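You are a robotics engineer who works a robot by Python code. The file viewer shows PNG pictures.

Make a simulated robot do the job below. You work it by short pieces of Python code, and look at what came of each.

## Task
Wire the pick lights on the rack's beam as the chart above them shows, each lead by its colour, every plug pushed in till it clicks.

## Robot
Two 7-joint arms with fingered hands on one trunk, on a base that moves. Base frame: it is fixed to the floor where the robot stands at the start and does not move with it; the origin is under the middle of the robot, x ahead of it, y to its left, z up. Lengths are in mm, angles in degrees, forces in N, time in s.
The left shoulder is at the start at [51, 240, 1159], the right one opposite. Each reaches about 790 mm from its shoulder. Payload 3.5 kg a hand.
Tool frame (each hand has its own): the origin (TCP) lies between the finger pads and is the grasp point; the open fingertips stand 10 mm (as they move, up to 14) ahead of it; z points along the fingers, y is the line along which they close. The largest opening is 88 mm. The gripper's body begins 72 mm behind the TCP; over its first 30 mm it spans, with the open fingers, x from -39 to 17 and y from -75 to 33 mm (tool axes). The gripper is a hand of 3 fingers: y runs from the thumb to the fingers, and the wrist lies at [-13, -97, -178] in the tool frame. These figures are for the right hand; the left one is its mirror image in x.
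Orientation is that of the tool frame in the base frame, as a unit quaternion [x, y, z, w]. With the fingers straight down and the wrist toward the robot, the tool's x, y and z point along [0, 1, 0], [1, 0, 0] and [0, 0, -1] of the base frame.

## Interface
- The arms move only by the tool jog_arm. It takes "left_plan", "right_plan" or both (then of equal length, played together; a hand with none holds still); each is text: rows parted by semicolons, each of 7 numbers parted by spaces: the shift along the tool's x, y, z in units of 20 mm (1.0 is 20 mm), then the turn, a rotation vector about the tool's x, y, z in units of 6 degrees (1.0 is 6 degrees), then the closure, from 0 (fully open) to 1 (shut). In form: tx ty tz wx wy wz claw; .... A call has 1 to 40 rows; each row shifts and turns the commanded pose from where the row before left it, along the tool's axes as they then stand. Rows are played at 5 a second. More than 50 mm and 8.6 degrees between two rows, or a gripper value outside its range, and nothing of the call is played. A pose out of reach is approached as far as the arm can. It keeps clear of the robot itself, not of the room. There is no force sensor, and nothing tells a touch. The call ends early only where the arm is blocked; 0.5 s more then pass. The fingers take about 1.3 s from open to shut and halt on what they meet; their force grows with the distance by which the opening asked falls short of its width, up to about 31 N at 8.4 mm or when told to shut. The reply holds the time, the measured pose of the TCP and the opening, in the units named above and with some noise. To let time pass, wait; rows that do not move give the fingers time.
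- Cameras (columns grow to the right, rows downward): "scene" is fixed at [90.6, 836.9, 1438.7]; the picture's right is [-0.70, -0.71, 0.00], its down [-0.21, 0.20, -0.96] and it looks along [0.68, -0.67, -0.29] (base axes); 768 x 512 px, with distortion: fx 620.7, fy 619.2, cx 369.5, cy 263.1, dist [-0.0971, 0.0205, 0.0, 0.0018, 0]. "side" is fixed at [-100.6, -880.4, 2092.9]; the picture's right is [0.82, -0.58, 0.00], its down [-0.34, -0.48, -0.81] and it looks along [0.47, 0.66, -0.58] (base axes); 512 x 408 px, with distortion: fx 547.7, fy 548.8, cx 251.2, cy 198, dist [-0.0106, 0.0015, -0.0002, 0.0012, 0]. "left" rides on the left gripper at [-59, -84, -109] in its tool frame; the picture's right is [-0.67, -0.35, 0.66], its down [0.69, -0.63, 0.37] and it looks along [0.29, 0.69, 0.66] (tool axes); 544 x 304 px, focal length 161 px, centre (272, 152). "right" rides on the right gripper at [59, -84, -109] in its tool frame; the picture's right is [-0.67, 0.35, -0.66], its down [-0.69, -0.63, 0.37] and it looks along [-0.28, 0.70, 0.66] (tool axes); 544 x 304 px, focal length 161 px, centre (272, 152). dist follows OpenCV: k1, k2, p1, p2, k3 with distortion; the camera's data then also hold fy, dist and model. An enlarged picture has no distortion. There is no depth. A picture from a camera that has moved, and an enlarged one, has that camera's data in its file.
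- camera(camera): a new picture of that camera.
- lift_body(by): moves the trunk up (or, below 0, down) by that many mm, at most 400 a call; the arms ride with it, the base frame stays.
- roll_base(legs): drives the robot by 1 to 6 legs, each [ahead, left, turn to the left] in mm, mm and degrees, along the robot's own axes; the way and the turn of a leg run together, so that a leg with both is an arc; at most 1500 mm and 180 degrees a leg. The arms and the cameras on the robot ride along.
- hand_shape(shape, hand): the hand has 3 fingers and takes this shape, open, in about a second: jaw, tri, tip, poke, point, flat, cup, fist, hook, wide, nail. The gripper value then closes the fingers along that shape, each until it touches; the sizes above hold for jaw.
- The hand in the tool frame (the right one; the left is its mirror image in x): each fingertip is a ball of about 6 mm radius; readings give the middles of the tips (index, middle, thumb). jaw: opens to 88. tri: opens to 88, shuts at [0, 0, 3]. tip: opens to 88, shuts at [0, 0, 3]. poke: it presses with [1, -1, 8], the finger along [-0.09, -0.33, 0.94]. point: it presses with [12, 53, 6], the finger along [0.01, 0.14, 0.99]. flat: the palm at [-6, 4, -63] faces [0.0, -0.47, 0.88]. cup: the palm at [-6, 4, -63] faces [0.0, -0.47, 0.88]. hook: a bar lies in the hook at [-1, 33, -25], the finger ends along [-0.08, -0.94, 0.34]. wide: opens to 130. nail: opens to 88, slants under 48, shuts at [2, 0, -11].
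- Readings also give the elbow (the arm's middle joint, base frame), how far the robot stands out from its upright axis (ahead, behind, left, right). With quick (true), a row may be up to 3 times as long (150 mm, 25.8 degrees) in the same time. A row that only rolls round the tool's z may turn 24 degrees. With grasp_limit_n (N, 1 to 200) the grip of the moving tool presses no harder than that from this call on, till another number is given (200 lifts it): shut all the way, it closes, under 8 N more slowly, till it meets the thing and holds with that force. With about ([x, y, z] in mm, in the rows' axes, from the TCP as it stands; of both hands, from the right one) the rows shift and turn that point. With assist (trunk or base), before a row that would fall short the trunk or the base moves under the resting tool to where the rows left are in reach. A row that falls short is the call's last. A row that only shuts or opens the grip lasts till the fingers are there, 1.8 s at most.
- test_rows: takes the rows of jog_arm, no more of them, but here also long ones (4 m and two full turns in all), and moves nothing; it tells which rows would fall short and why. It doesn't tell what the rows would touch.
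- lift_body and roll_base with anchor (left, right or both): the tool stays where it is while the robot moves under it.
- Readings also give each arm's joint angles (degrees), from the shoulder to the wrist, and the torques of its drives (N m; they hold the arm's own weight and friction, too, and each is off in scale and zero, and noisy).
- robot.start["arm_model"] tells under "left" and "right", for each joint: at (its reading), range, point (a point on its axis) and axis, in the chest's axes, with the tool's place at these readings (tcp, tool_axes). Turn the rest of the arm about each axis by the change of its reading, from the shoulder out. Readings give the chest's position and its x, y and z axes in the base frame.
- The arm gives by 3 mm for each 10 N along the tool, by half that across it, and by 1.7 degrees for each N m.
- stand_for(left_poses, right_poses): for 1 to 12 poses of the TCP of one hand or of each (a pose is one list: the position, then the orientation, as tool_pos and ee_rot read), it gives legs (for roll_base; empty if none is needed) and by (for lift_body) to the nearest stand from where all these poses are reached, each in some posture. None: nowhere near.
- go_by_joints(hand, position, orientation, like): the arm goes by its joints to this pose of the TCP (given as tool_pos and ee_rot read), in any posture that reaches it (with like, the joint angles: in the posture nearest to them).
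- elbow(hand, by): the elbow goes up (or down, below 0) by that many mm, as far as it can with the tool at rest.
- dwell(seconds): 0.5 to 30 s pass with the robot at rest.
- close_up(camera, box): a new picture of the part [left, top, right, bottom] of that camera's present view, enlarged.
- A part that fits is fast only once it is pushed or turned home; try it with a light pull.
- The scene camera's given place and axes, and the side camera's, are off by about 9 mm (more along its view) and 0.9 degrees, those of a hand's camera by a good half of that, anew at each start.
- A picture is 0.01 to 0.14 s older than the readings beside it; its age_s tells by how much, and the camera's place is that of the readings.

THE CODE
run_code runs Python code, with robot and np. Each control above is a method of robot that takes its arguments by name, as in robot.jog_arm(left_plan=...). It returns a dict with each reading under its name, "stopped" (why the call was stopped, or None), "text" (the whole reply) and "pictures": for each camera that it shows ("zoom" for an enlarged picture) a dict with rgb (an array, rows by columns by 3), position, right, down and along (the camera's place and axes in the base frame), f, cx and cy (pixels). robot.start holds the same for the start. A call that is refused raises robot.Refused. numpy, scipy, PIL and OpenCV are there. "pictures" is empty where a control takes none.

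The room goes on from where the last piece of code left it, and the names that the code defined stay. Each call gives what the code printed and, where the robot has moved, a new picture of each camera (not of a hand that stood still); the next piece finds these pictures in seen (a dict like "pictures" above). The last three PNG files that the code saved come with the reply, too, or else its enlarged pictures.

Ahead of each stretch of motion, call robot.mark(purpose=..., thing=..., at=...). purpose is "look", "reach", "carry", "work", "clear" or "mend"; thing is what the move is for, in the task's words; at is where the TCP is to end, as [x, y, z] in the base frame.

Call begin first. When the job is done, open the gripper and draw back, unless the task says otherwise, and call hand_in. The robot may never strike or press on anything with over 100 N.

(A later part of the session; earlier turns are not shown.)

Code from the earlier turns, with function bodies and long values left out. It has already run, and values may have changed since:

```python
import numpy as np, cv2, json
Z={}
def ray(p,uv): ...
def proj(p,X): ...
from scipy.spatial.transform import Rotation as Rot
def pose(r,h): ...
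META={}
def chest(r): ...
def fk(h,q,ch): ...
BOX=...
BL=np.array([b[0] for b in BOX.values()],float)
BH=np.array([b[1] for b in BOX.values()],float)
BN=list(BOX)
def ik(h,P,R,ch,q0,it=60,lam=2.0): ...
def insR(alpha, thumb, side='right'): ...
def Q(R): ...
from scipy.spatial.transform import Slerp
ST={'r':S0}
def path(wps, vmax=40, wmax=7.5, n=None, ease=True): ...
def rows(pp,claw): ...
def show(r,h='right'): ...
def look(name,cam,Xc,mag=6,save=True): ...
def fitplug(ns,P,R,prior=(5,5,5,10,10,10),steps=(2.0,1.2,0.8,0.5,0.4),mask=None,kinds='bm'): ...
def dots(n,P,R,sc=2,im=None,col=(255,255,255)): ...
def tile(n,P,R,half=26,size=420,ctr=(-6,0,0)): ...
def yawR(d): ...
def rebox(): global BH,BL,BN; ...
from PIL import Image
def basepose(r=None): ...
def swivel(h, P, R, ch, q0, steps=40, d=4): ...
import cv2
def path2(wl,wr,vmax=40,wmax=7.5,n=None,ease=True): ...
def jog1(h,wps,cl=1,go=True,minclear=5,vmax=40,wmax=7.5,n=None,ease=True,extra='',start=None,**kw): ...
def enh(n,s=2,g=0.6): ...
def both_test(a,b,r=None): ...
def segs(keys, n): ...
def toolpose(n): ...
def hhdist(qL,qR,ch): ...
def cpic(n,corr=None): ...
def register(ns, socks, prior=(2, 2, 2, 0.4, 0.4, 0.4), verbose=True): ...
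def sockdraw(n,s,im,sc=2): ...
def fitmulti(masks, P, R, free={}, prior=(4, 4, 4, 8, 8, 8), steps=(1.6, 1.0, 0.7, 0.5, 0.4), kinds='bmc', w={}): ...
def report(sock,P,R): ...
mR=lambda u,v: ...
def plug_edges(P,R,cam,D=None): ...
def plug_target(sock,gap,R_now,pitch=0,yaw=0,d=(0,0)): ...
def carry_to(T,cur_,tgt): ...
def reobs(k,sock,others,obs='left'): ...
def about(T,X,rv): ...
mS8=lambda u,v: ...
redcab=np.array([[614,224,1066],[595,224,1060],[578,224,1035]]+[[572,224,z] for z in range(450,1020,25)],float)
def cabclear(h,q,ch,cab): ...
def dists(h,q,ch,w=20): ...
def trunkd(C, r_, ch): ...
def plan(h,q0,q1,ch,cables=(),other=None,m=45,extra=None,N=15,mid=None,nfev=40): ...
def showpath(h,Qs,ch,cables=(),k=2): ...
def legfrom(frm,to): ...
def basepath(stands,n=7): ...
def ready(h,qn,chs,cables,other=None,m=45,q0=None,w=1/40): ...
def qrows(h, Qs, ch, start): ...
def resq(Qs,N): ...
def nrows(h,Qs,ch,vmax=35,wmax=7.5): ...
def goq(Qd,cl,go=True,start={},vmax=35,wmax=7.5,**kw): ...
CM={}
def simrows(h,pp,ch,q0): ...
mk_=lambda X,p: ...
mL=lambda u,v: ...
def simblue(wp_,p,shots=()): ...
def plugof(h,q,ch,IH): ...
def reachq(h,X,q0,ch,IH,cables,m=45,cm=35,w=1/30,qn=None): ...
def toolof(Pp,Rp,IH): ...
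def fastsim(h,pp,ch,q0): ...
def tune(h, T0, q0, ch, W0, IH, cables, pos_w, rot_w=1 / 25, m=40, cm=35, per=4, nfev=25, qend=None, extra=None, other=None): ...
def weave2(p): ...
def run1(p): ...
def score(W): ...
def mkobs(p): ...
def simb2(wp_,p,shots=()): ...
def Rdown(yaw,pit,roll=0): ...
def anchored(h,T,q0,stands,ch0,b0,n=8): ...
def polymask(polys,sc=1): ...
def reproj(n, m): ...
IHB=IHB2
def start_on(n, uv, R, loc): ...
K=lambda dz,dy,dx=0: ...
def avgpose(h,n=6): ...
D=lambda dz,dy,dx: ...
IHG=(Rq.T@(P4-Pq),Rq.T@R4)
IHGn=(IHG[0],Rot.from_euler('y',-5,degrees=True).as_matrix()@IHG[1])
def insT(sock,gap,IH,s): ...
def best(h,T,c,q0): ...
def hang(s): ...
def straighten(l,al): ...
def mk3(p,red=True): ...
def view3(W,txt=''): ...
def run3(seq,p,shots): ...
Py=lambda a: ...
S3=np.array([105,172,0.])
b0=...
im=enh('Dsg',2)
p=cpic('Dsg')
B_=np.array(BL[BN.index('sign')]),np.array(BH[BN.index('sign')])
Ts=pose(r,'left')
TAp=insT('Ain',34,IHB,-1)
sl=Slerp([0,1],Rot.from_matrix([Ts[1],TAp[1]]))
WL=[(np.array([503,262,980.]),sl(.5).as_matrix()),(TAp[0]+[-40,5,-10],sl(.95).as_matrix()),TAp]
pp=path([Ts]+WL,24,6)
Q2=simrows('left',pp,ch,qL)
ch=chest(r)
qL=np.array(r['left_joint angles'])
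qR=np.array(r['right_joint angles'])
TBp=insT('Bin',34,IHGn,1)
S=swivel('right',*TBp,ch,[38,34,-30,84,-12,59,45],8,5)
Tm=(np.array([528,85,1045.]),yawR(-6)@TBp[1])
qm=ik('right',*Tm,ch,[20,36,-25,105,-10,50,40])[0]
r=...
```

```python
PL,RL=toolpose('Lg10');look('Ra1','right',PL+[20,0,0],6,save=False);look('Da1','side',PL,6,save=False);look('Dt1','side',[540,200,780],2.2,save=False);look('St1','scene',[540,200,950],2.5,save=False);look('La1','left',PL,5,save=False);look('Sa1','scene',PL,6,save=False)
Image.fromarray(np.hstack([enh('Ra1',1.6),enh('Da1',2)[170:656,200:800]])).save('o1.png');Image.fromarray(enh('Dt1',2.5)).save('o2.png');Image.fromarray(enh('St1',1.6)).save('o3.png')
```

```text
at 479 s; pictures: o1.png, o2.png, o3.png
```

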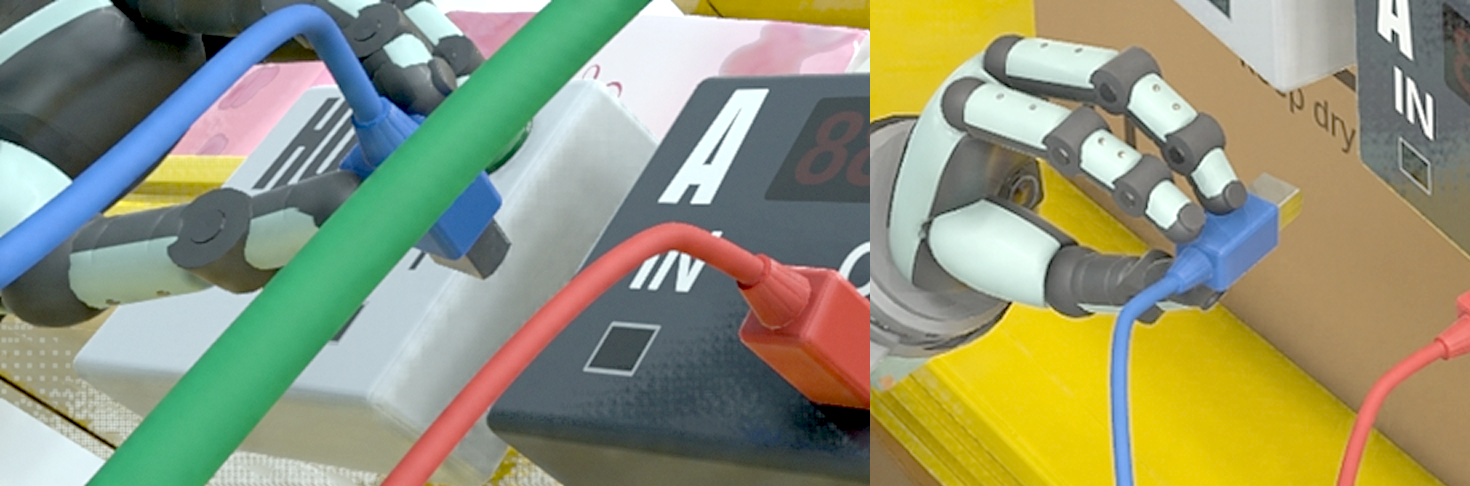

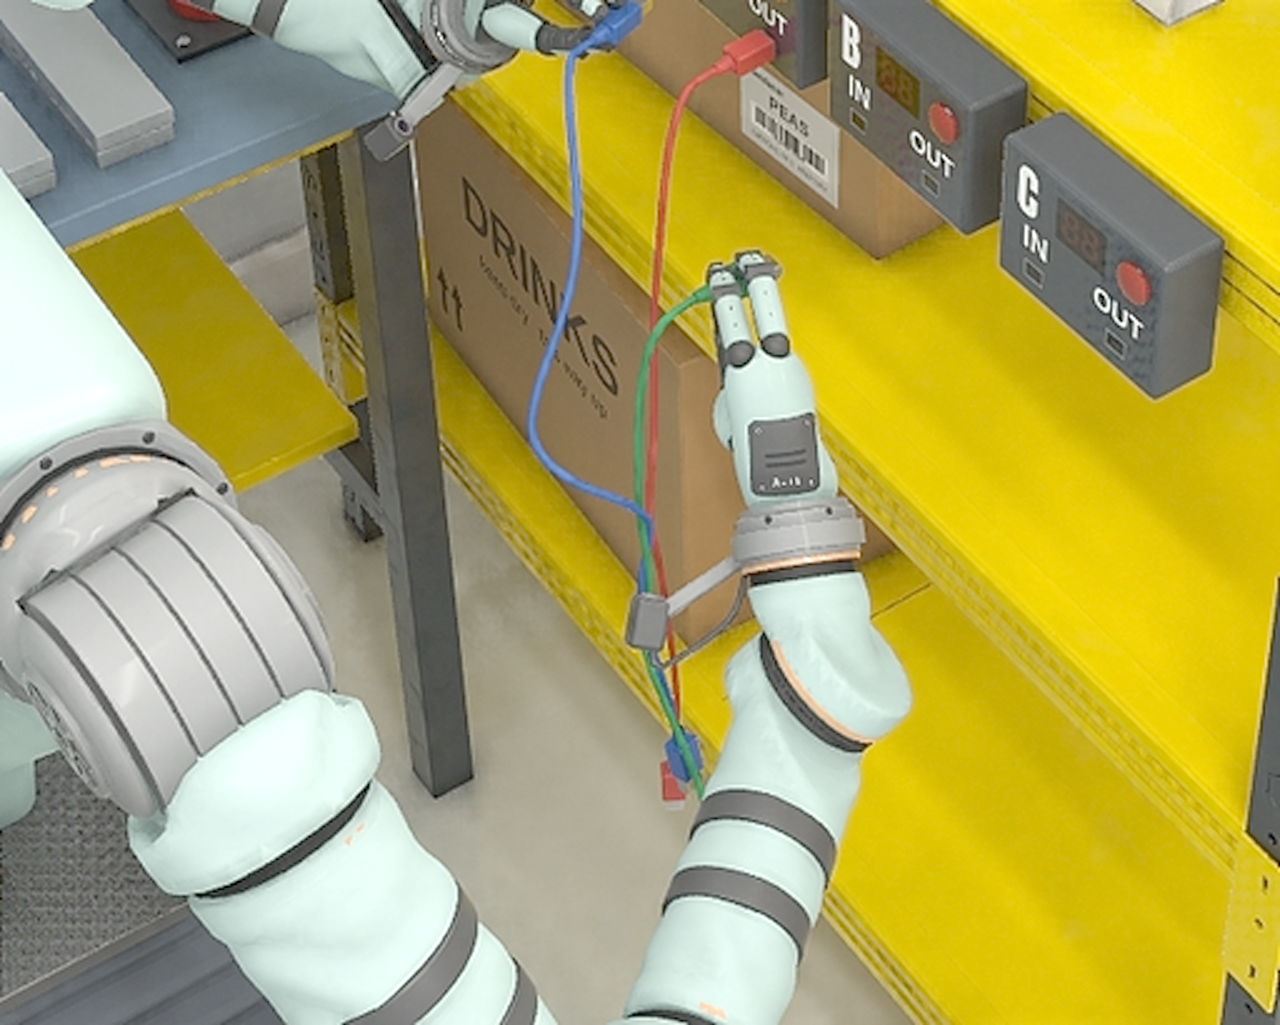

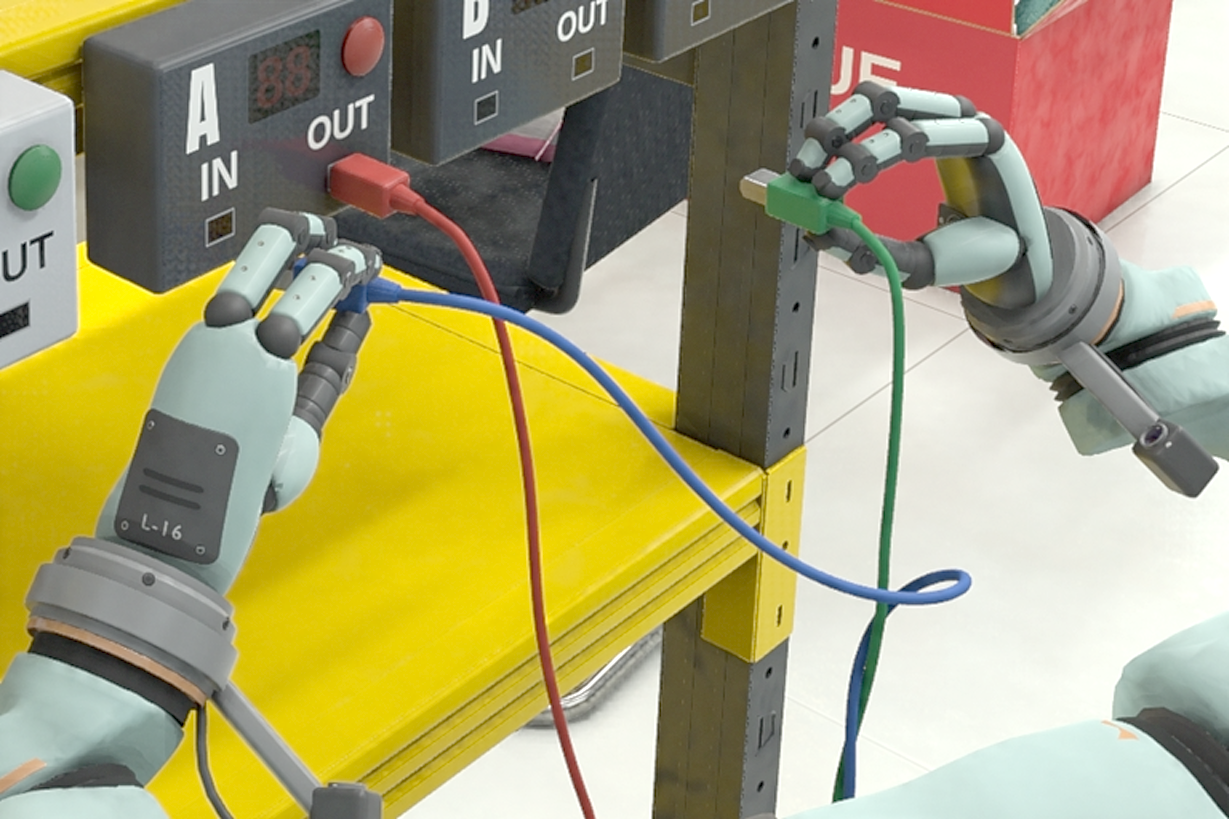

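```python
look('La2','left',PL,5,save=False);look('Da2','side',PL,6,save=False);PR,RR=toolpose('Rg10');look('Rb2','right',PR,5,save=False);look('Sb2g','scene',PR,6,save=False)
def ownmask(n):
    # fingers and thumb, by colour: everything that is neither the plug's colour nor near it is kept; the thumb is a fixed polygon
    h=META[n]['cam'];T=np.array([(-200,-20),(120,-20),(160,60),(192,150),(245,158),(272,147),(318,150),(345,172),(352,208),(318,235),(250,265),(205,272),(150,296),(100,310),(-200,330)],float)
    # polygon given for a 5x picture centred on the TCP of the left hand
    ref=Z['La2'];Pq,Rq=toolpose('La2');Rc=np.stack([ref['right'],ref['down'],ref['along']],1);D=np.c_[(T[:,0]-ref['cx'])/ref['f'],(T[:,1]-ref['cy'])/ref['f'],np.ones(len(T))]@Rc.T@Rq
    if h=='right':D=D*[-1,1,1]
    p=Z[n];Pq,Rq=toolpose(n);Dw=D@Rq.T;uv=np.c_[Dw@p['right'],Dw@p['down']]/(Dw@p['along'])[:,None]*p['f']+[p['cx'],p['cy']]
    return polymask([uv])
PL,RL=toolpose('La2');mD=polymask([[(225,150),(262,150),(287,178),(283,192),(262,195),(240,205),(225,200)]])
best_=None
for dth in (0,6,12):
    R0=RL@Rot.from_euler('y',dth,degrees=True).as_matrix()@IHB[1];P0=PL+RL@(Rot.from_euler('y',dth,degrees=True).as_matrix()@(IHB[0]-[0,0,5])+[0,0,5])
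    (P4,R4),per,info,x=fitmulti({'La2':ownmask('La2'),'Da2':mD},P0,R0,free={'Da2':2.5},prior=(3,3,3,10,10,10),kinds='bmck',steps=(2.5,1.6,1,.7,.5,.4));print(dth,info,(RL.T@(P4-PL)),RL.T@R4[:,0],RL.T@R4[:,2],x[6:])
    s_=sum(v[0] for v in info.values())/(1+5*sum(v[1] for v in info.values()))
    if best_ is None or s_>best_[0]:best_=(s_,P4,R4,per)
_,P4,R4,per=best_;IHB3=(RL.T@(P4-PL),RL.T@R4)
for t in ST['r']['left_fingertips']:print('tip in plug',IHB3[1].T@(np.array(t)-IHB3[0]))
Image.fromarray(np.hstack([tile('La2',*per['La2'],30,600),tile('Da2',*per['Da2'],35,600)])).save('o1.png')
```

```text
0 {'La2': (25, 0.17), 'Da2': (67, 0.28)} [16.9  -0.08 10.85] [ 0.97 -0.04  0.26] [ 0.26  0.13 -0.96] [ 1.04 -0.25  1.62]
6 {'La2': (35, 0.06), 'Da2': (102, 0.1)} [19.22  2.21  7.68] [ 1.   -0.02 -0.09] [-0.08  0.15 -0.99] [-0.1  -0.52 -0.47]
12 {'La2': (34, 0.07), 'Da2': (99, 0.12)} [19.08  1.92  7.29] [ 1.   -0.03 -0.09] [-0.09  0.15 -0.98] [ 0.29 -0.57 -0.38]
tip in plug [-23.72  -7.96   8.35]
tip in plug [-9.57 -8.47  7.27]
tip in plug [-18.98  13.75   6.21]
at 481 s; pictures: o1.png
```

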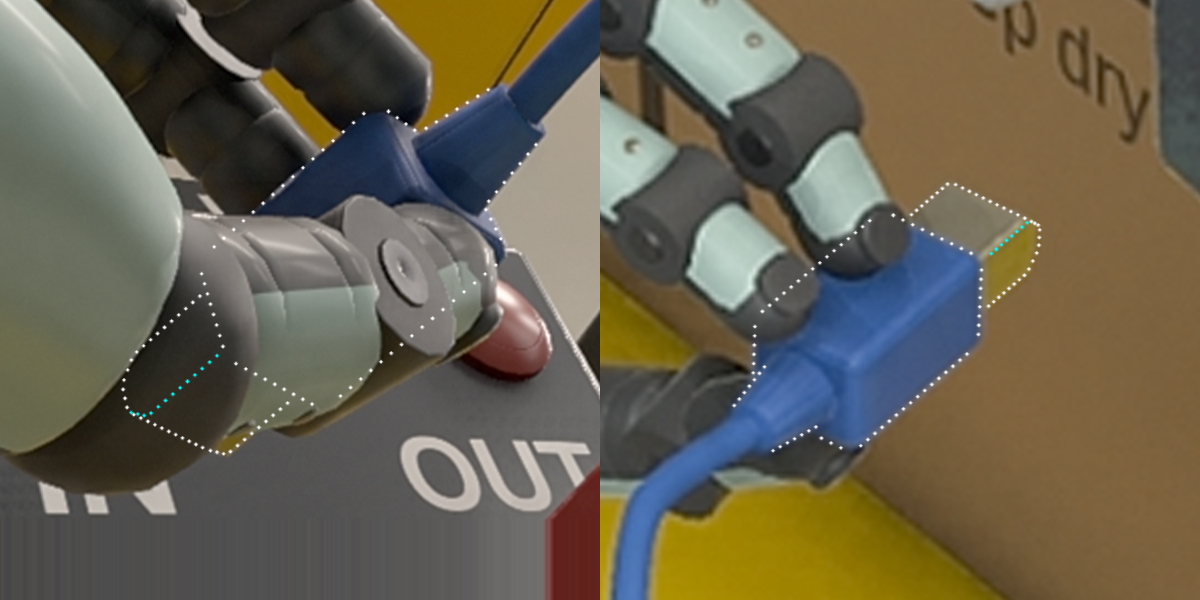

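```python
ims=[]
for n in ('Lb7','Lg9','Lg10','La1','La2'):
    im=reproj(n,'La2')[40:240,210:400];im=(255*(im/255.)**0.6).astype(np.uint8);im=cv2.resize(im,None,fx=2,fy=2,interpolation=cv2.INTER_CUBIC)
    for y in range(0,400,40):cv2.line(im,(0,y),(380,y),(255,0,0),1)
    for x in range(0,380,40):cv2.line(im,(x,0),(x,400),(255,0,0),1)
    ims.append(im)
Image.fromarray(np.hstack(ims)).save('o1.png')
for n in ('Lg10','La1','La2'):
    Pq,Rq=toolpose(n);m=ownmask(n);P_,R_,info,_=fitplug([n],Pq+Rq@IHB3[0],Rq@IHB3[1],prior=(1.5,1.5,1.5,4,4,4),mask=lambda X,p:m(*proj(p,X)),kinds='bk')
    print(n,Z[n].get('age_s'),Rq.T@(P_-R_[:,0]*25.6-Pq),Rq.T@R_[:,0],info)
p=cpic('Da2');sc=5;im=dots('Da2',*per['Da2'],sc);off=per['Da2'][0]-per['La2'][0]
for t in ST['r']['left_fingertips']:
    u=proj(p,PL+RL@t+off)*sc+2;cv2.circle(im,(int(u[0]),int(u[1])),int(6*sc*p['f']/np.linalg.norm(PL-p['position'])),(255,0,0),1)
Image.fromarray(im[750:1250,1000:1600]).save('o2.png')
```

```text
Lg10 0.109 [-6.29  2.6   9.51] [ 1.   -0.01 -0.08] {'Lg10': (34, 0.06)}
La1 0.089 [-6.59  2.24  9.13] [ 1.   -0.01 -0.06] {'La1': (32, 0.05)}
La2 0.08 [-6.42  2.46  9.44] [ 1.   -0.01 -0.07] {'La2': (34, 0.05)}
at 481 s; pictures: o1.png, o2.png
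```

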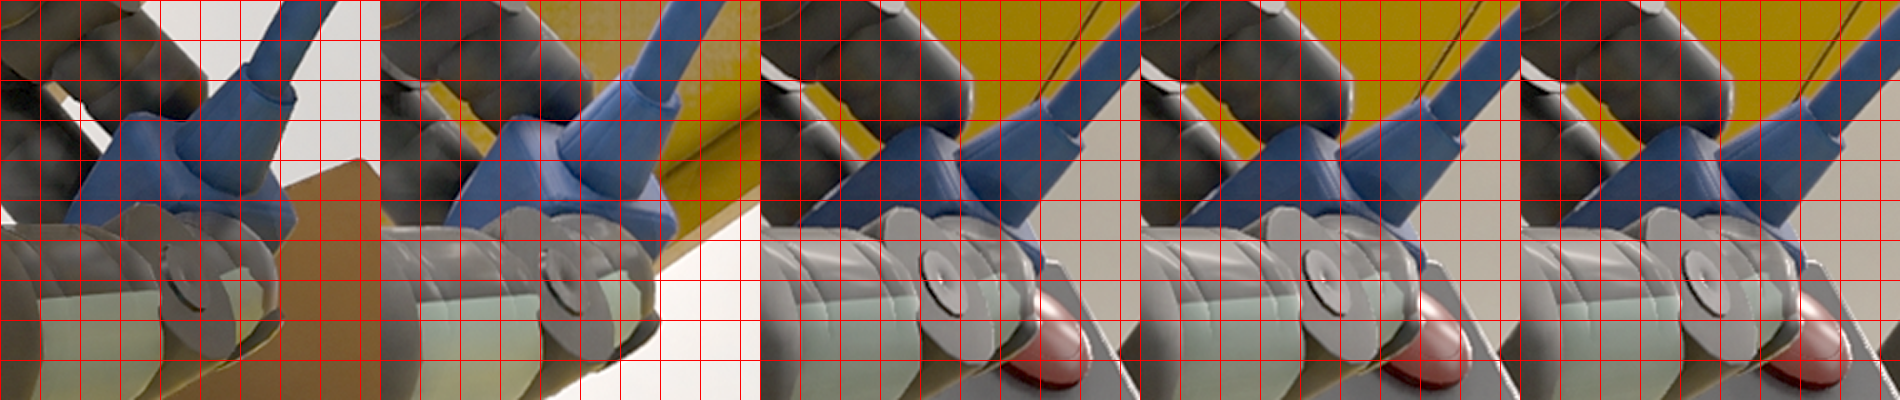

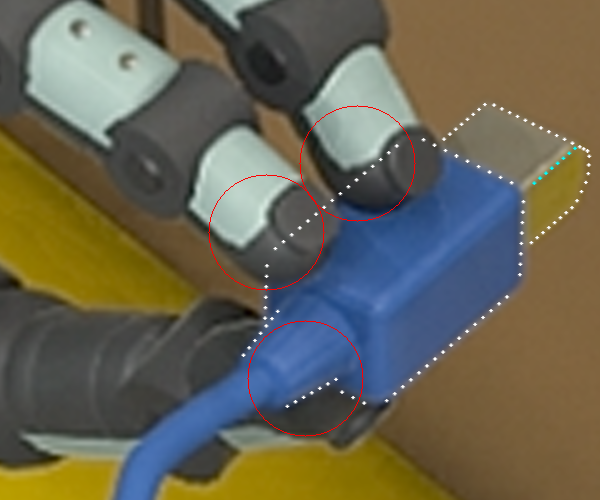

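```python
r=ST['r'];ch=chest(r);qL=np.array(r['left_joint angles']);qR=np.array(r['right_joint angles'])
p=cpic('Sg8') ;pS=cpic('a_scene')
def onx(n,uv,x):
    o,d=ray(cpic(n),uv);return (o+d*(x-o[0])/d[0]).round(1)
for nm,uv in (('hub TL',(253,360)),('hub TR',(336,333)),('hub BR',(337,396)),('hub BL',(260,427)),('btn',(326,353)),('A TL',(356,323)),('A BL',(358,382)),('A TR',(418,301))):print(nm,onx('a_scene',uv,649.7))
def pressT(th,Y,Zc,zi):
    # hand angle th to the plug; index tip's middle zi mm from the panel; TCP near (Y,Zc)
    R=yawR(0.24+th)@insR(0,'down','left');tip=R@np.array([-5.,12,2.7]);return np.array([649.6-zi-tip[0],Y,Zc]),R
Tp=pressT(27,428,1086,24);Tn=toolpose('La2');sl=Slerp([0,1],Rot.from_matrix([Tn[1],Tp[1]]))
WL=[(np.array([572,335,1072.]),sl(.35).as_matrix()),(np.array([590,400,1082.]),sl(.85).as_matrix()),Tp]
pp=path([Tn]+WL,16,5);Q2=simrows('left',pp,ch,qL);print(len(pp));showpath('left',Q2,ch,[redcab],2);print([round(hhdist(q,qR,ch)) for q in Q2[::2]],[fk('left',q,ch)[2][3].round().tolist() for q in Q2[::6]])
for zi in (24,16,13,6):
    T=pressT(27,428,1086,zi);Pp,Rp=T[0]+T[1]@IHB3[0],T[1]@IHB3[1];print(zi,T[0],'rear corner x',(Pp+Rp@[-25.6,0,-7.5])[0].round(1),'cone end',(Pp+Rp@[-35.5,0,-2.6]).round(1),'front',(Pp+Rp@[0,0,-7.5])[0].round(1))
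```

```text
hub TL [ 649.7  481.1 1140.4]
hub TR [ 649.7  355.7 1135.8]
hub BR [ 649.7  356.8 1046.6]
hub BL [ 649.7  478.3 1052.1]
btn [ 649.7  373.2 1113.8]
A TL [ 649.7  320.9 1139.3]
A BL [ 649.7  318.9 1053. ]
A TR [ 649.7  199.2 1137.9]
23
   [ 54  63 -72  96  25  81   2] [ 584.  295. 1065.] z [ 0.3 -1.   0.1] room 48 body 256 [59]
   [ 51  65 -70 101  31  78  -3] [ 581.  301. 1066.] z [ 0.4 -0.9  0.1] room 51 body 244 [65]
   [ 45  68 -66 108  40  73 -15] [ 576.  312. 1068.] z [ 0.5 -0.8  0.1] room 56 body 224 [76]
   [ 40  70 -62 115  49  70 -28] [ 573.  323. 1070.] z [ 0.7 -0.7  0.1] room 59 body 209 [88]
   [ 35  70 -58 120  58  69 -42] [ 572.  335. 1072.] z [ 0.8 -0.6  0. ] room 43 body 200 [100]
   [ 30  68 -54 124  65  71 -57] [ 573.  347. 1074.] z [ 0.9 -0.5  0. ] room 35 body 183 [112]
   [ 27  65 -51 127  71  73 -72] [ 575.  359. 1076.] z [ 0.9 -0.3  0. ] room 33 body 164 [124]
   [ 24  60 -47 129  74  77 -86] [ 579.  371. 1078.] z [ 1.  -0.1  0. ] room 38 body 151 [130]
   [ 23  54 -44 129  75  80 -99] [ 583.  385. 1080.] z [1. 0. 0.] room 48 body 144 [115]
   [  22   48  -41  128   75   84 -110] [ 590.  399. 1082.] z [1.  0.2 0. ] room 41 body 144 [99]
   [  23   42  -38  123   73   87 -119] [ 607.  417. 1084.] z [0.9 0.4 0. ] room 24 body 155 [82]
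   [  25   39  -36  120   73   88 -123] [ 621.  428. 1086.] z [ 0.9  0.5 -0. ] room 10 body 162 [76]
[285, 287, 292, 295, 286, 277, 266, 255, 246, 240, 242, 247] [[352.0, 633.0, 1078.0], [297.0, 666.0, 1070.0], [262.0, 663.0, 1029.0], [256.0, 614.0, 958.0]]
24 [ 620.91  428.   1086.  ] rear corner x 638.9 cone end [ 640.1  420.  1088.7] front 625.2
16 [ 628.91  428.   1086.  ] rear corner x 646.9 cone end [ 648.1  420.  1088.7] front 633.2
13 [ 631.91  428.   1086.  ] rear corner x 649.9 cone end [ 651.1  420.  1088.7] front 636.2
6 [ 638.91  428.   1086.  ] rear corner x 656.9 cone end [ 658.1  420.  1088.7] front 643.2
at 481 s; pictures: none, as the robot has not moved
```

```python
PR,RR=toolpose('Rb2');P0,R0=PR+RR@IHG[0],RR@IHG[1]
(P4,R4),per,info,x=fitmulti({'Rb2':ownmask('Rb2'),'Sb2g':None},P0,R0,free={'Sb2g':2.5},prior=(3,3,3,8,8,8),kinds='bmck',steps=(2.5,1.6,1,.7,.5,.4))
IHG2=(RR.T@(P4-PR),RR.T@R4);print(info,x[6:],IHG2[0],IHG2[1][:,0],IHG2[1][:,2])
for t in ST['r']['right_fingertips']:print('tip in plug',IHG2[1].T@(np.array(t)-IHG2[0]))
Image.fromarray(np.hstack([tile('Rb2',*per['Rb2'],30,600),tile('Sb2g',*per['Sb2g'],35,600)])).save('o1.png')
```

```text
{'Rb2': (45, 0.07), 'Sb2g': (111, 0.08)} [4.2  2.11 0.4 ] [-15.59   0.31   5.75] [-0.95  0.06  0.31] [-0.3   0.13 -0.95]
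tip in plug [-20.15  12.54  -2.23]
tip in plug [-6.09 12.75  2.33]
tip in plug [-17.58  -8.08  -1.82]
at 481 s; pictures: o1.png
```

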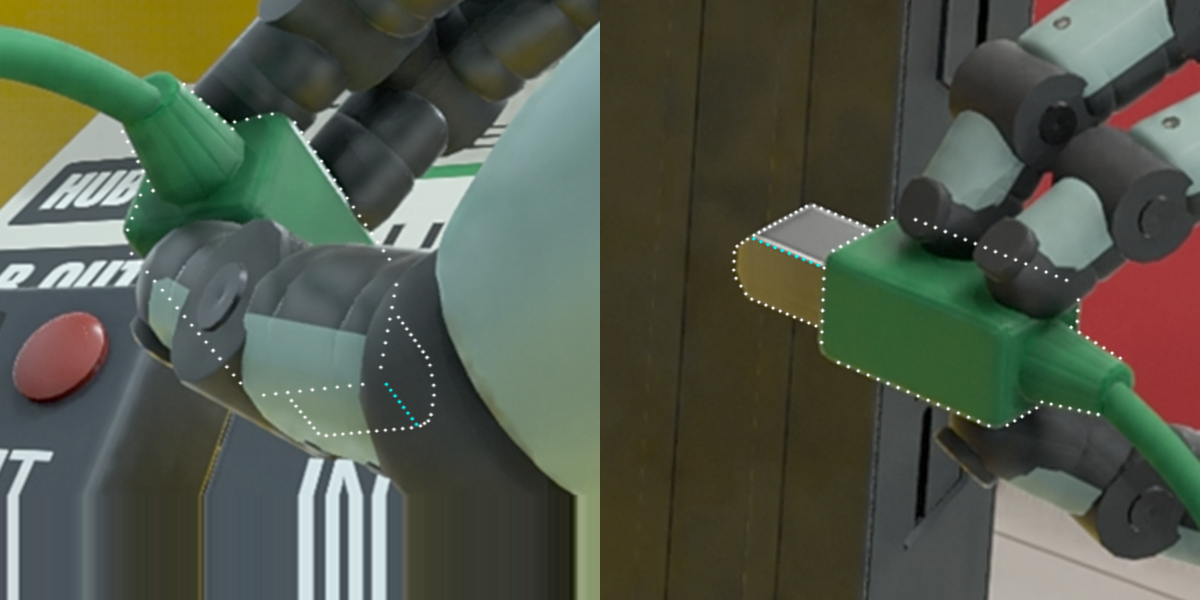

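```python
IHG2=(RR.T@(P4+x[6:]*0.8-PR),RR.T@R4);TBp=insT('Bin',22,IHG2,1);print(IHG2[0],TBp[0])
Tp=pressT(20,428,1086,21);sl=Slerp([0,1],Rot.from_matrix([Tn[1],Tp[1]]))
WL=[Tn,(np.array([578,335,1070.]),sl(.35).as_matrix()),(np.array([596,400,1082.]),sl(.85).as_matrix()),Tp]
WR=[(PR,RR),(np.array([570,124,1060.]),Slerp([0,1],Rot.from_matrix([RR,TBp[1]]))(.7).as_matrix()),TBp]
a,b=path2(WL,WR,15,5);w,hh=both_test(a,b)
robot.mark(purpose='mend',thing="blue lead's plug, turned in the fingers: reseat it against the hub's flat face",at=[float(v) for v in pressT(22,428,1086,6)[0]])
L=dict(left_plan=rows(a,1),right_plan=rows(b,1));t=robot.test_rows(**L)['text']
if 'fall short' not in t and w>20 and hh>60:
    r=robot.jog_arm(**L);show(r,'left');show(r,'right');CM['left']=a[-1];CM['right']=b[-1];print(r['left_fingertips'],r['right_fingertips'])
    look('La3','left',pose(r,'left')[0],5,save=False);look('Da3','side',pose(r,'left')[0],6,save=False);look('Sa3','scene',pose(r,'left')[0],6,save=False)
    Image.fromarray(enh('La3',2)).save('o1.png');Image.fromarray(enh('Da3',2)).save('o2.png');Image.fromarray(enh('Sa3',1.5)).save('o3.png')
else:print(t)
```

```text
[-18.07   0.63   8.57] [ 595.46  134.81 1066.27]
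21 rows; room (33, 5, 'frame', 'L', 12) hand-hand 209 margin 16 qL [  25.   46.  -38.  121.   77.   86. -115.] qR [ 31.  29. -30.  94.  -9.  50.  41.]
t 486.0 stopped None | left [ 625.1  426.  1084.9] open 11.6 q [26.4, 46.9, -39.0, 121.8, 76.9, 88.7, -116.4] elbow [277.7, 604.1, 961.4] clear (57, 19, 'lights')
t 486.0 stopped None | right [ 595.5  137.4 1065.3] open 13.9 q [31.1, 28.5, -29.7, 95.0, -8.6, 48.9, 41.3] elbow [309.0, -185.5, 923.1] clear (43, 19, 'lights')
[[-5.2, 11.6, 3.0], [8.5, 11.3, 2.5], [-1.3, -10.8, 2.0]] [[5.4, 11.3, 3.1], [-9.3, 12.9, 3.1], [0.9, -8.9, 1.2]]
at 487 s; pictures: scene, right, left, side, o1.png, o2.png, o3.png
```

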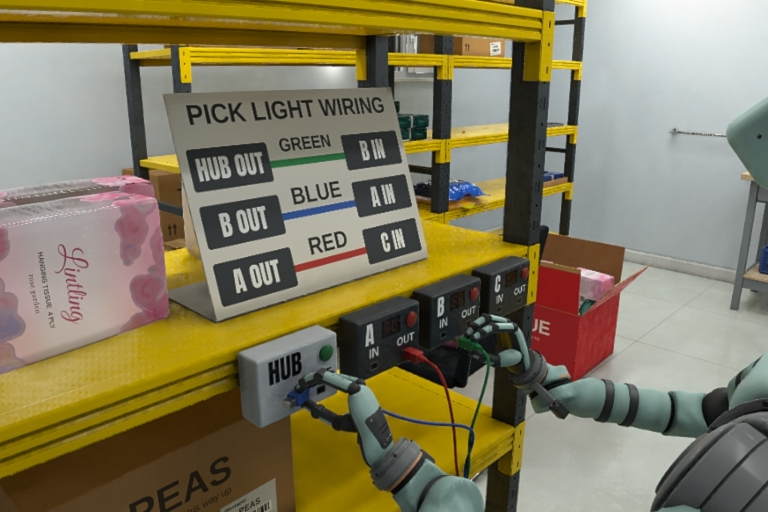

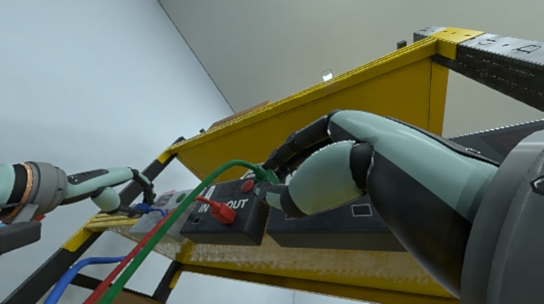

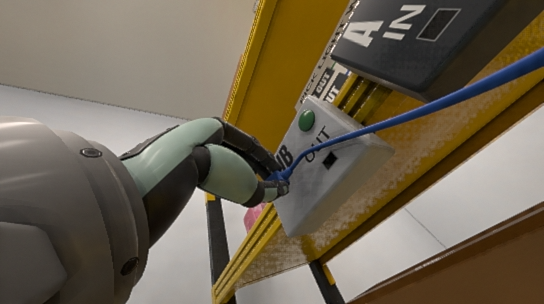

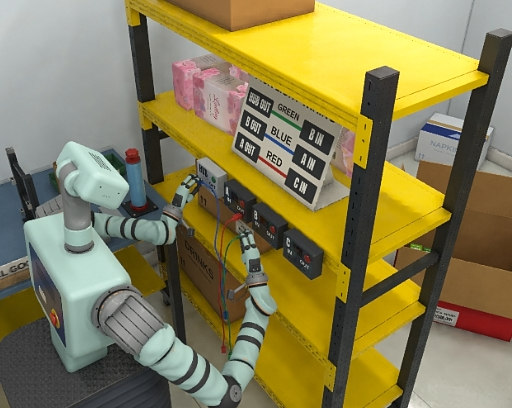

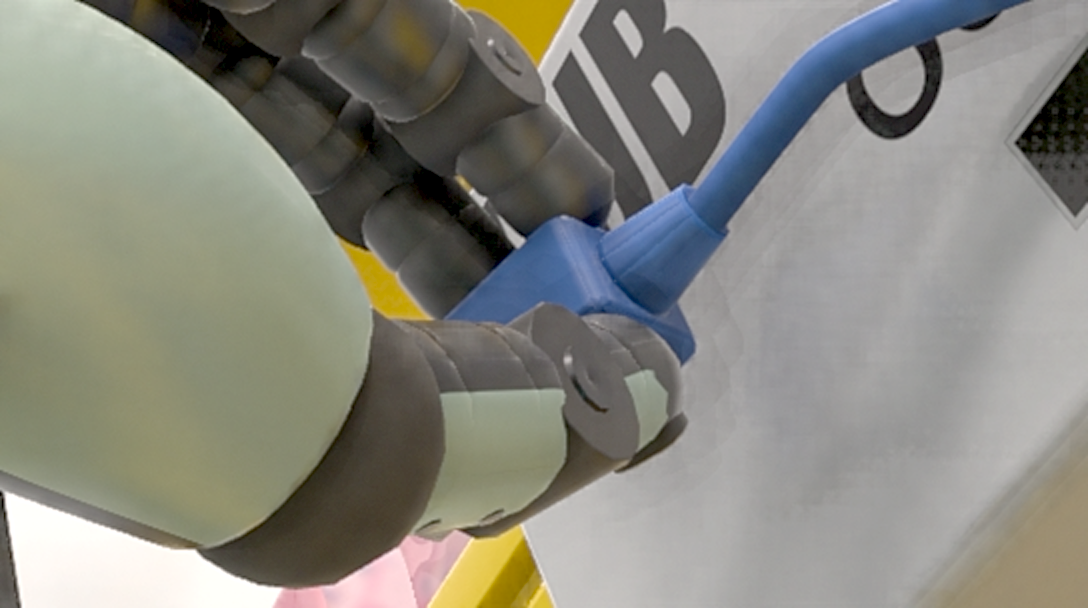

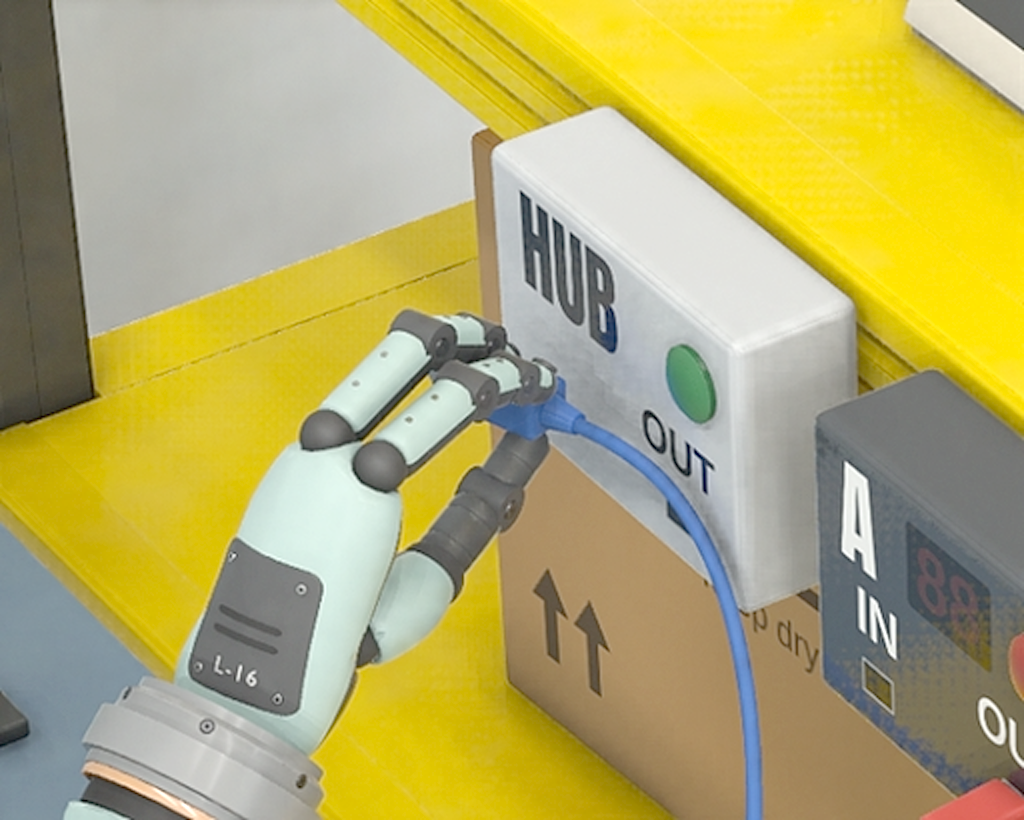

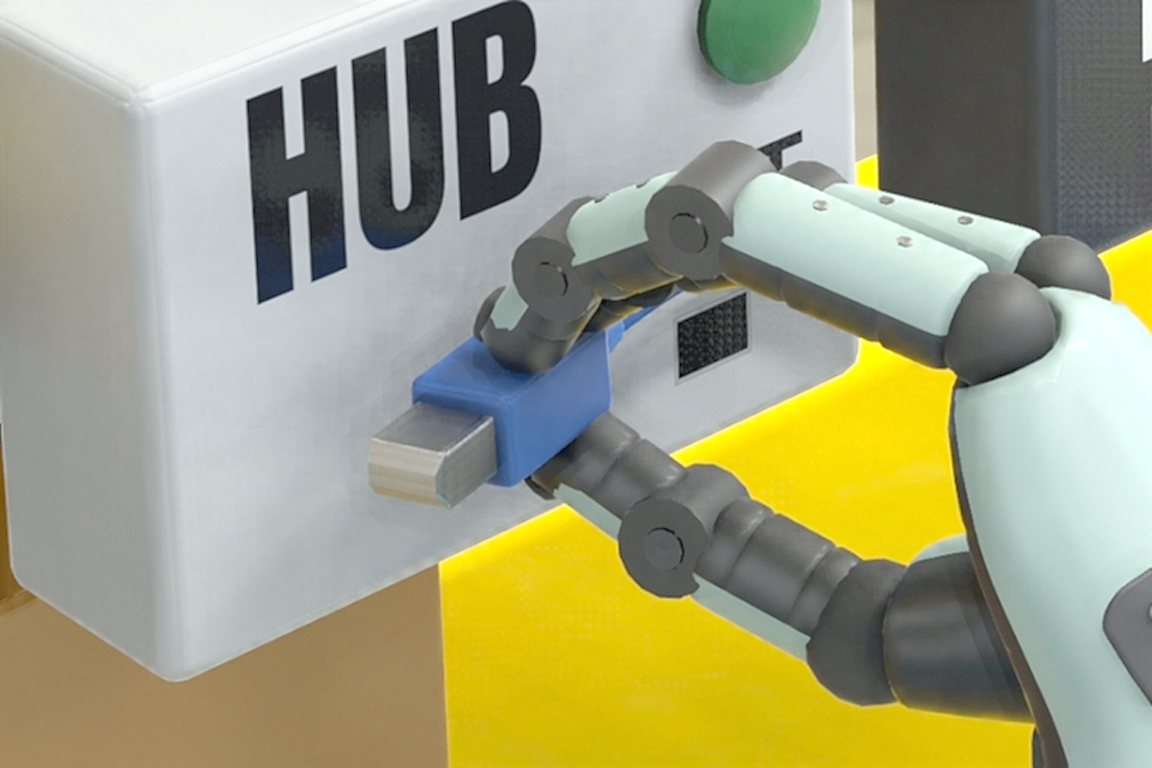

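```python
def fithand(h,own,others,IH,ths=(0,),free=2.0,fixo=False):
    Pq,Rq=toolpose(own);best_=None;ms={own:ownmask(own)};ms.update(others)
    for dth in ths:
        G=Rot.from_euler('y',dth,degrees=True).as_matrix();R0=Rq@G@IH[1];P0=Pq+Rq@(G@(IH[0]-[0,0,5])+[0,0,5])
        (P4,R4),per,info,x=fitmulti(ms,P0,R0,free={n:free for n in others},prior=(3,3,3,10,10,10),kinds='bmck',steps=(2.5,1.6,1,.7,.5,.4))
        s_=sum(v[0] for v in info.values())/(1+5*sum((v[1] or 1) for v in info.values()))
        if best_ is None or s_>best_[0]:best_=(s_,P4,R4,per,info,x)
    _,P4,R4,per,info,x=best_;o=(Rq.T@(P4-Pq),Rq.T@R4);a=o[1][:,0]
    print(info,'cam offs',x[6:].round(1),'in tool',o[0].round(1),'theta %.1f'%np.degrees(np.arctan2(a[2],abs(a[0]))),'axis',a,'wide',o[1][:,2],'world',P4.round(1),Rot.from_matrix(R4).as_euler('ZYX',degrees=True).round(1))
    print('  tips in plug',[(o[1].T@(np.array(t)-o[0])).round(1).tolist() for t in ST['r'][h+'_fingertips']])
    Image.fromarray(np.hstack([tile(n,*per[n],32,520) for n in ms])).save('o1.png');return o,per
mS=polymask([[(470,340),(480,290),(540,230),(700,200),(700,300),(600,325),(560,372),(510,378)]],1.5);mD=polymask([[(300,400),(400,310),(520,340),(560,370),(545,400),(490,420),(400,490)]],2)
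IHB4,per=fithand('left','La3',{'Sa3':mS,'Da3':mD},IHB3,ths=(-6,-12,-18))
P_,R_=per['Sa3'];print('rear corner x',(P_+R_@[-25.6,0,-7.5])[0].round(1),'front',(P_+R_@[0,0,-7.5])[0].round(1),toolpose('La3')[0])
```

```text
{'La3': (34, 0.04), 'Sa3': (100, 0.05), 'Da3': (33, 0.13)} cam offs [ 0.3 -0.6 -1.2 -0.1 -0.1 -0.8] in tool [18.7  1.8  8.6] theta 1.1 axis [1.   0.03 0.02] wide [ 0.02  0.07 -1.  ] world [ 625.3  447.3 1085.9] [109.2  -1.4 -85.9]
  tips in plug [[-23.7, -10.1, 5.8], [-10.0, -9.4, 6.5], [-20.4, 12.4, 5.3]]
rear corner x 641.1 front 632.7 [ 623.74  426.77 1084.17]
at 487 s; pictures: o1.png
```

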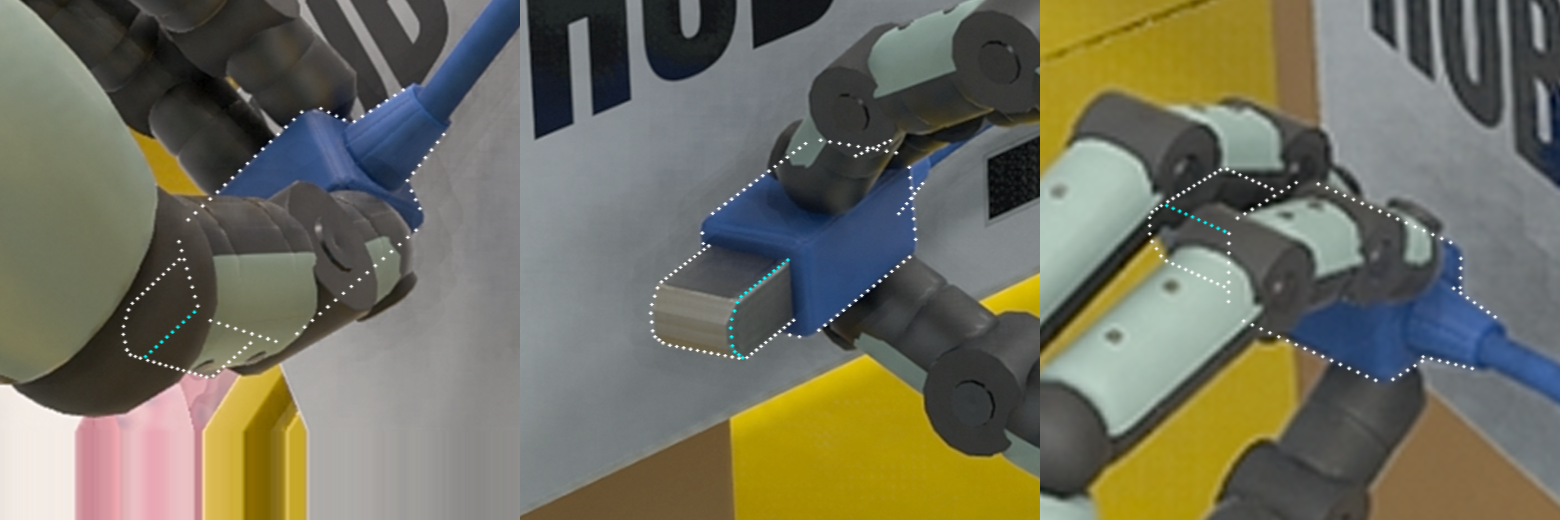

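```python
Tn=toolpose('La3');Xi=Tn[0]+Tn[1]@np.array([-5.,12,2.7])
def PT(dx,dth):
    T=about(Tn,Xi,[0,0,dth]);return T[0]+[dx,0,0],T[1]
pp,_=segs([(Tn,0),(PT(8,3.5),0),(PT(14,6),0),(PT(17,5),0),(PT(17.5,1.5),0)],[2,3,2,2])
r=robot.jog_arm(left_plan=rows(pp,1));show(r,'left');CM['left']=pp[-1];print(r['left_fingertips'],pp[-1][0],r['left_joint torques'])
look('La4','left',pose(r,'left')[0],5,save=False);look('Sa4','scene',pose(r,'left')[0],6,save=False)
Image.fromarray(enh('La4',2)).save('o2.png');Image.fromarray(enh('Sa4',1.5)).save('o3.png');print(toolpose('La4')[0])
```

```text
t 491.4 stopped None | left [ 637.2  428.7 1084.5] open 11.4 q [28.8, 45.6, -39.5, 118.2, 77.2, 89.2, -116.8] elbow [289.2, 598.1, 961.9] clear (43, 19, 'lights')
[[-5.2, 11.6, 3.0], [8.5, 11.3, 2.5], [-0.1, -10.5, 2.2]] [ 641.15  426.66 1084.17] [8.24, 3.79, 4.36, 0.91, 0.59, -0.45, 0.19]
[ 637.85  428.22 1085.07]
at 492 s; pictures: scene, left, side, o2.png, o3.png
```

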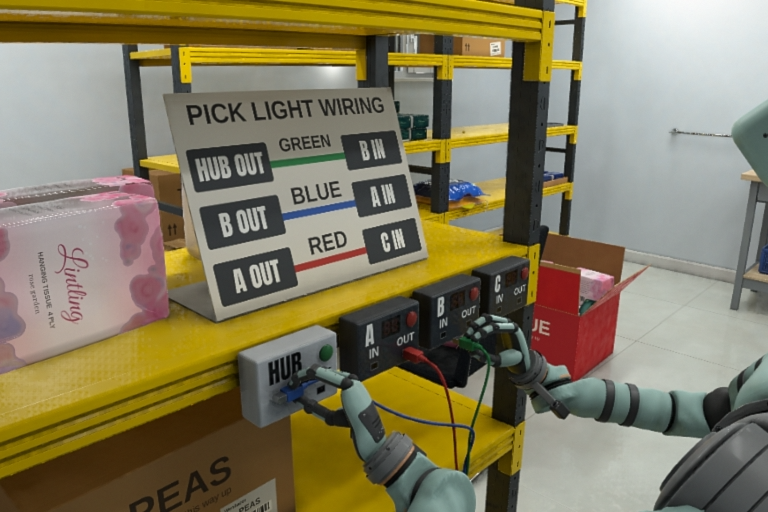

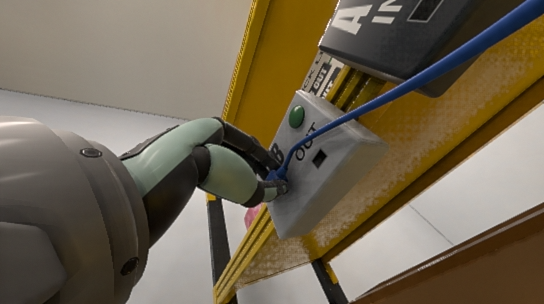

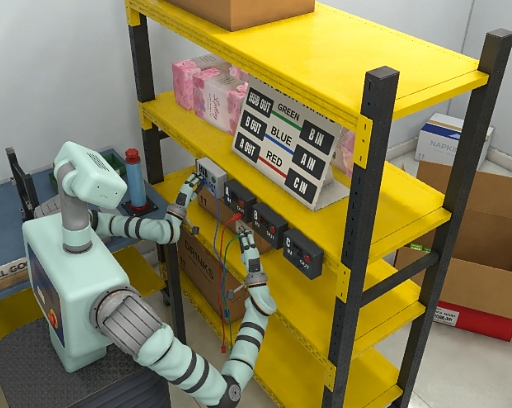

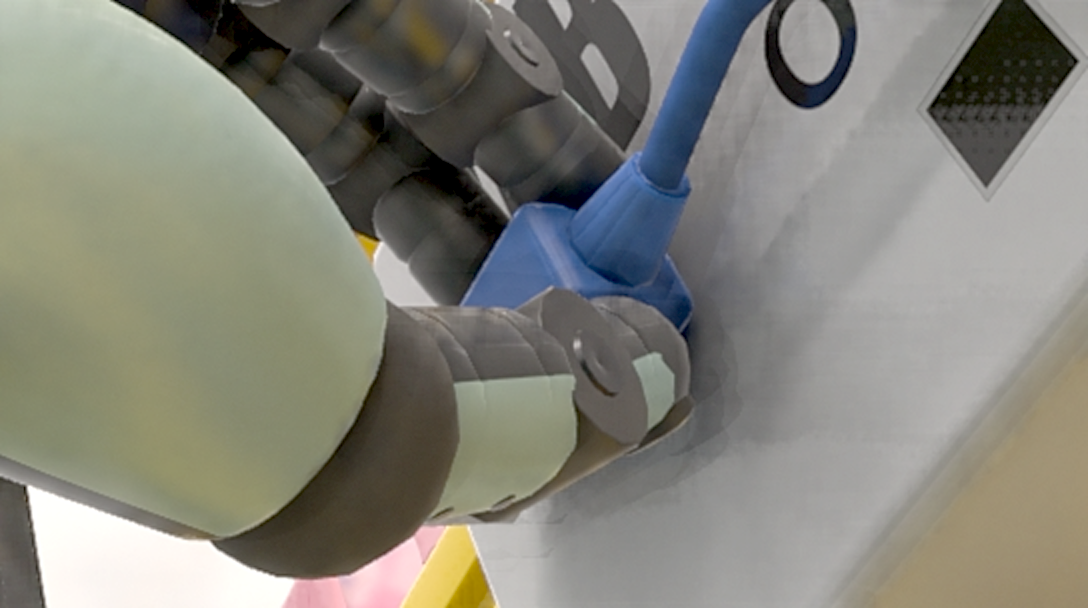

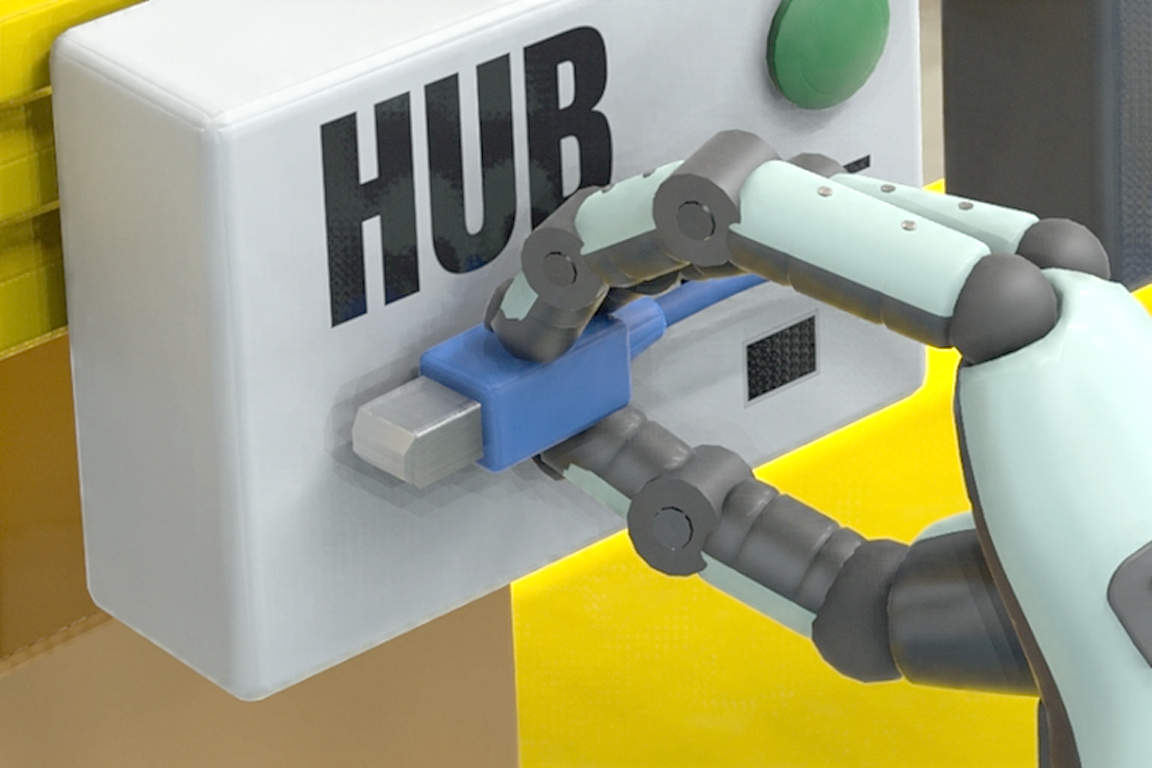

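```python
mS=polymask([[(480,330),(490,280),(540,220),(700,200),(700,290),(610,312),(570,358),(520,362)]],1.5)
IHB5,per=fithand('left','La4',{'Sa4':mS},IHB,ths=(0,-6))
P_,R_=per['Sa4'];print('rear corner x',(P_+R_@[-25.6,0,-7.5])[0].round(1),'front',(P_+R_@[0,0,-7.5])[0].round(1))
Pq,Rq=toolpose('La4');print([(Pq+Rq@t).round(1).tolist() for t in ST['r']['left_fingertips']],np.degrees(Rot.from_matrix(Rq@CM['left'][1].T).as_rotvec()))
```

```text
{'La4': (34, 0.03), 'Sa4': (102, 0.05)} cam offs [ 0.3 -0.9 -1.1] in tool [17.7  1.2 10.6] theta 17.6 axis [ 0.95 -0.01  0.3 ] wide [ 0.3  -0.05 -0.95] world [ 641.1  448.6 1086.3] [ 94.4   0.3 -92.6]
  tips in plug [[-24.2, -10.2, -0.2], [-11.3, -10.3, 4.4], [-19.4, 11.7, 3.2]]
rear corner x 650.8 front 648.8
[[642.6, 424.5, 1096.6], [637.1, 437.0, 1096.4], [639.9, 429.0, 1074.6]] [0.21 0.26 0.18]
at 492 s; pictures: o1.png
```

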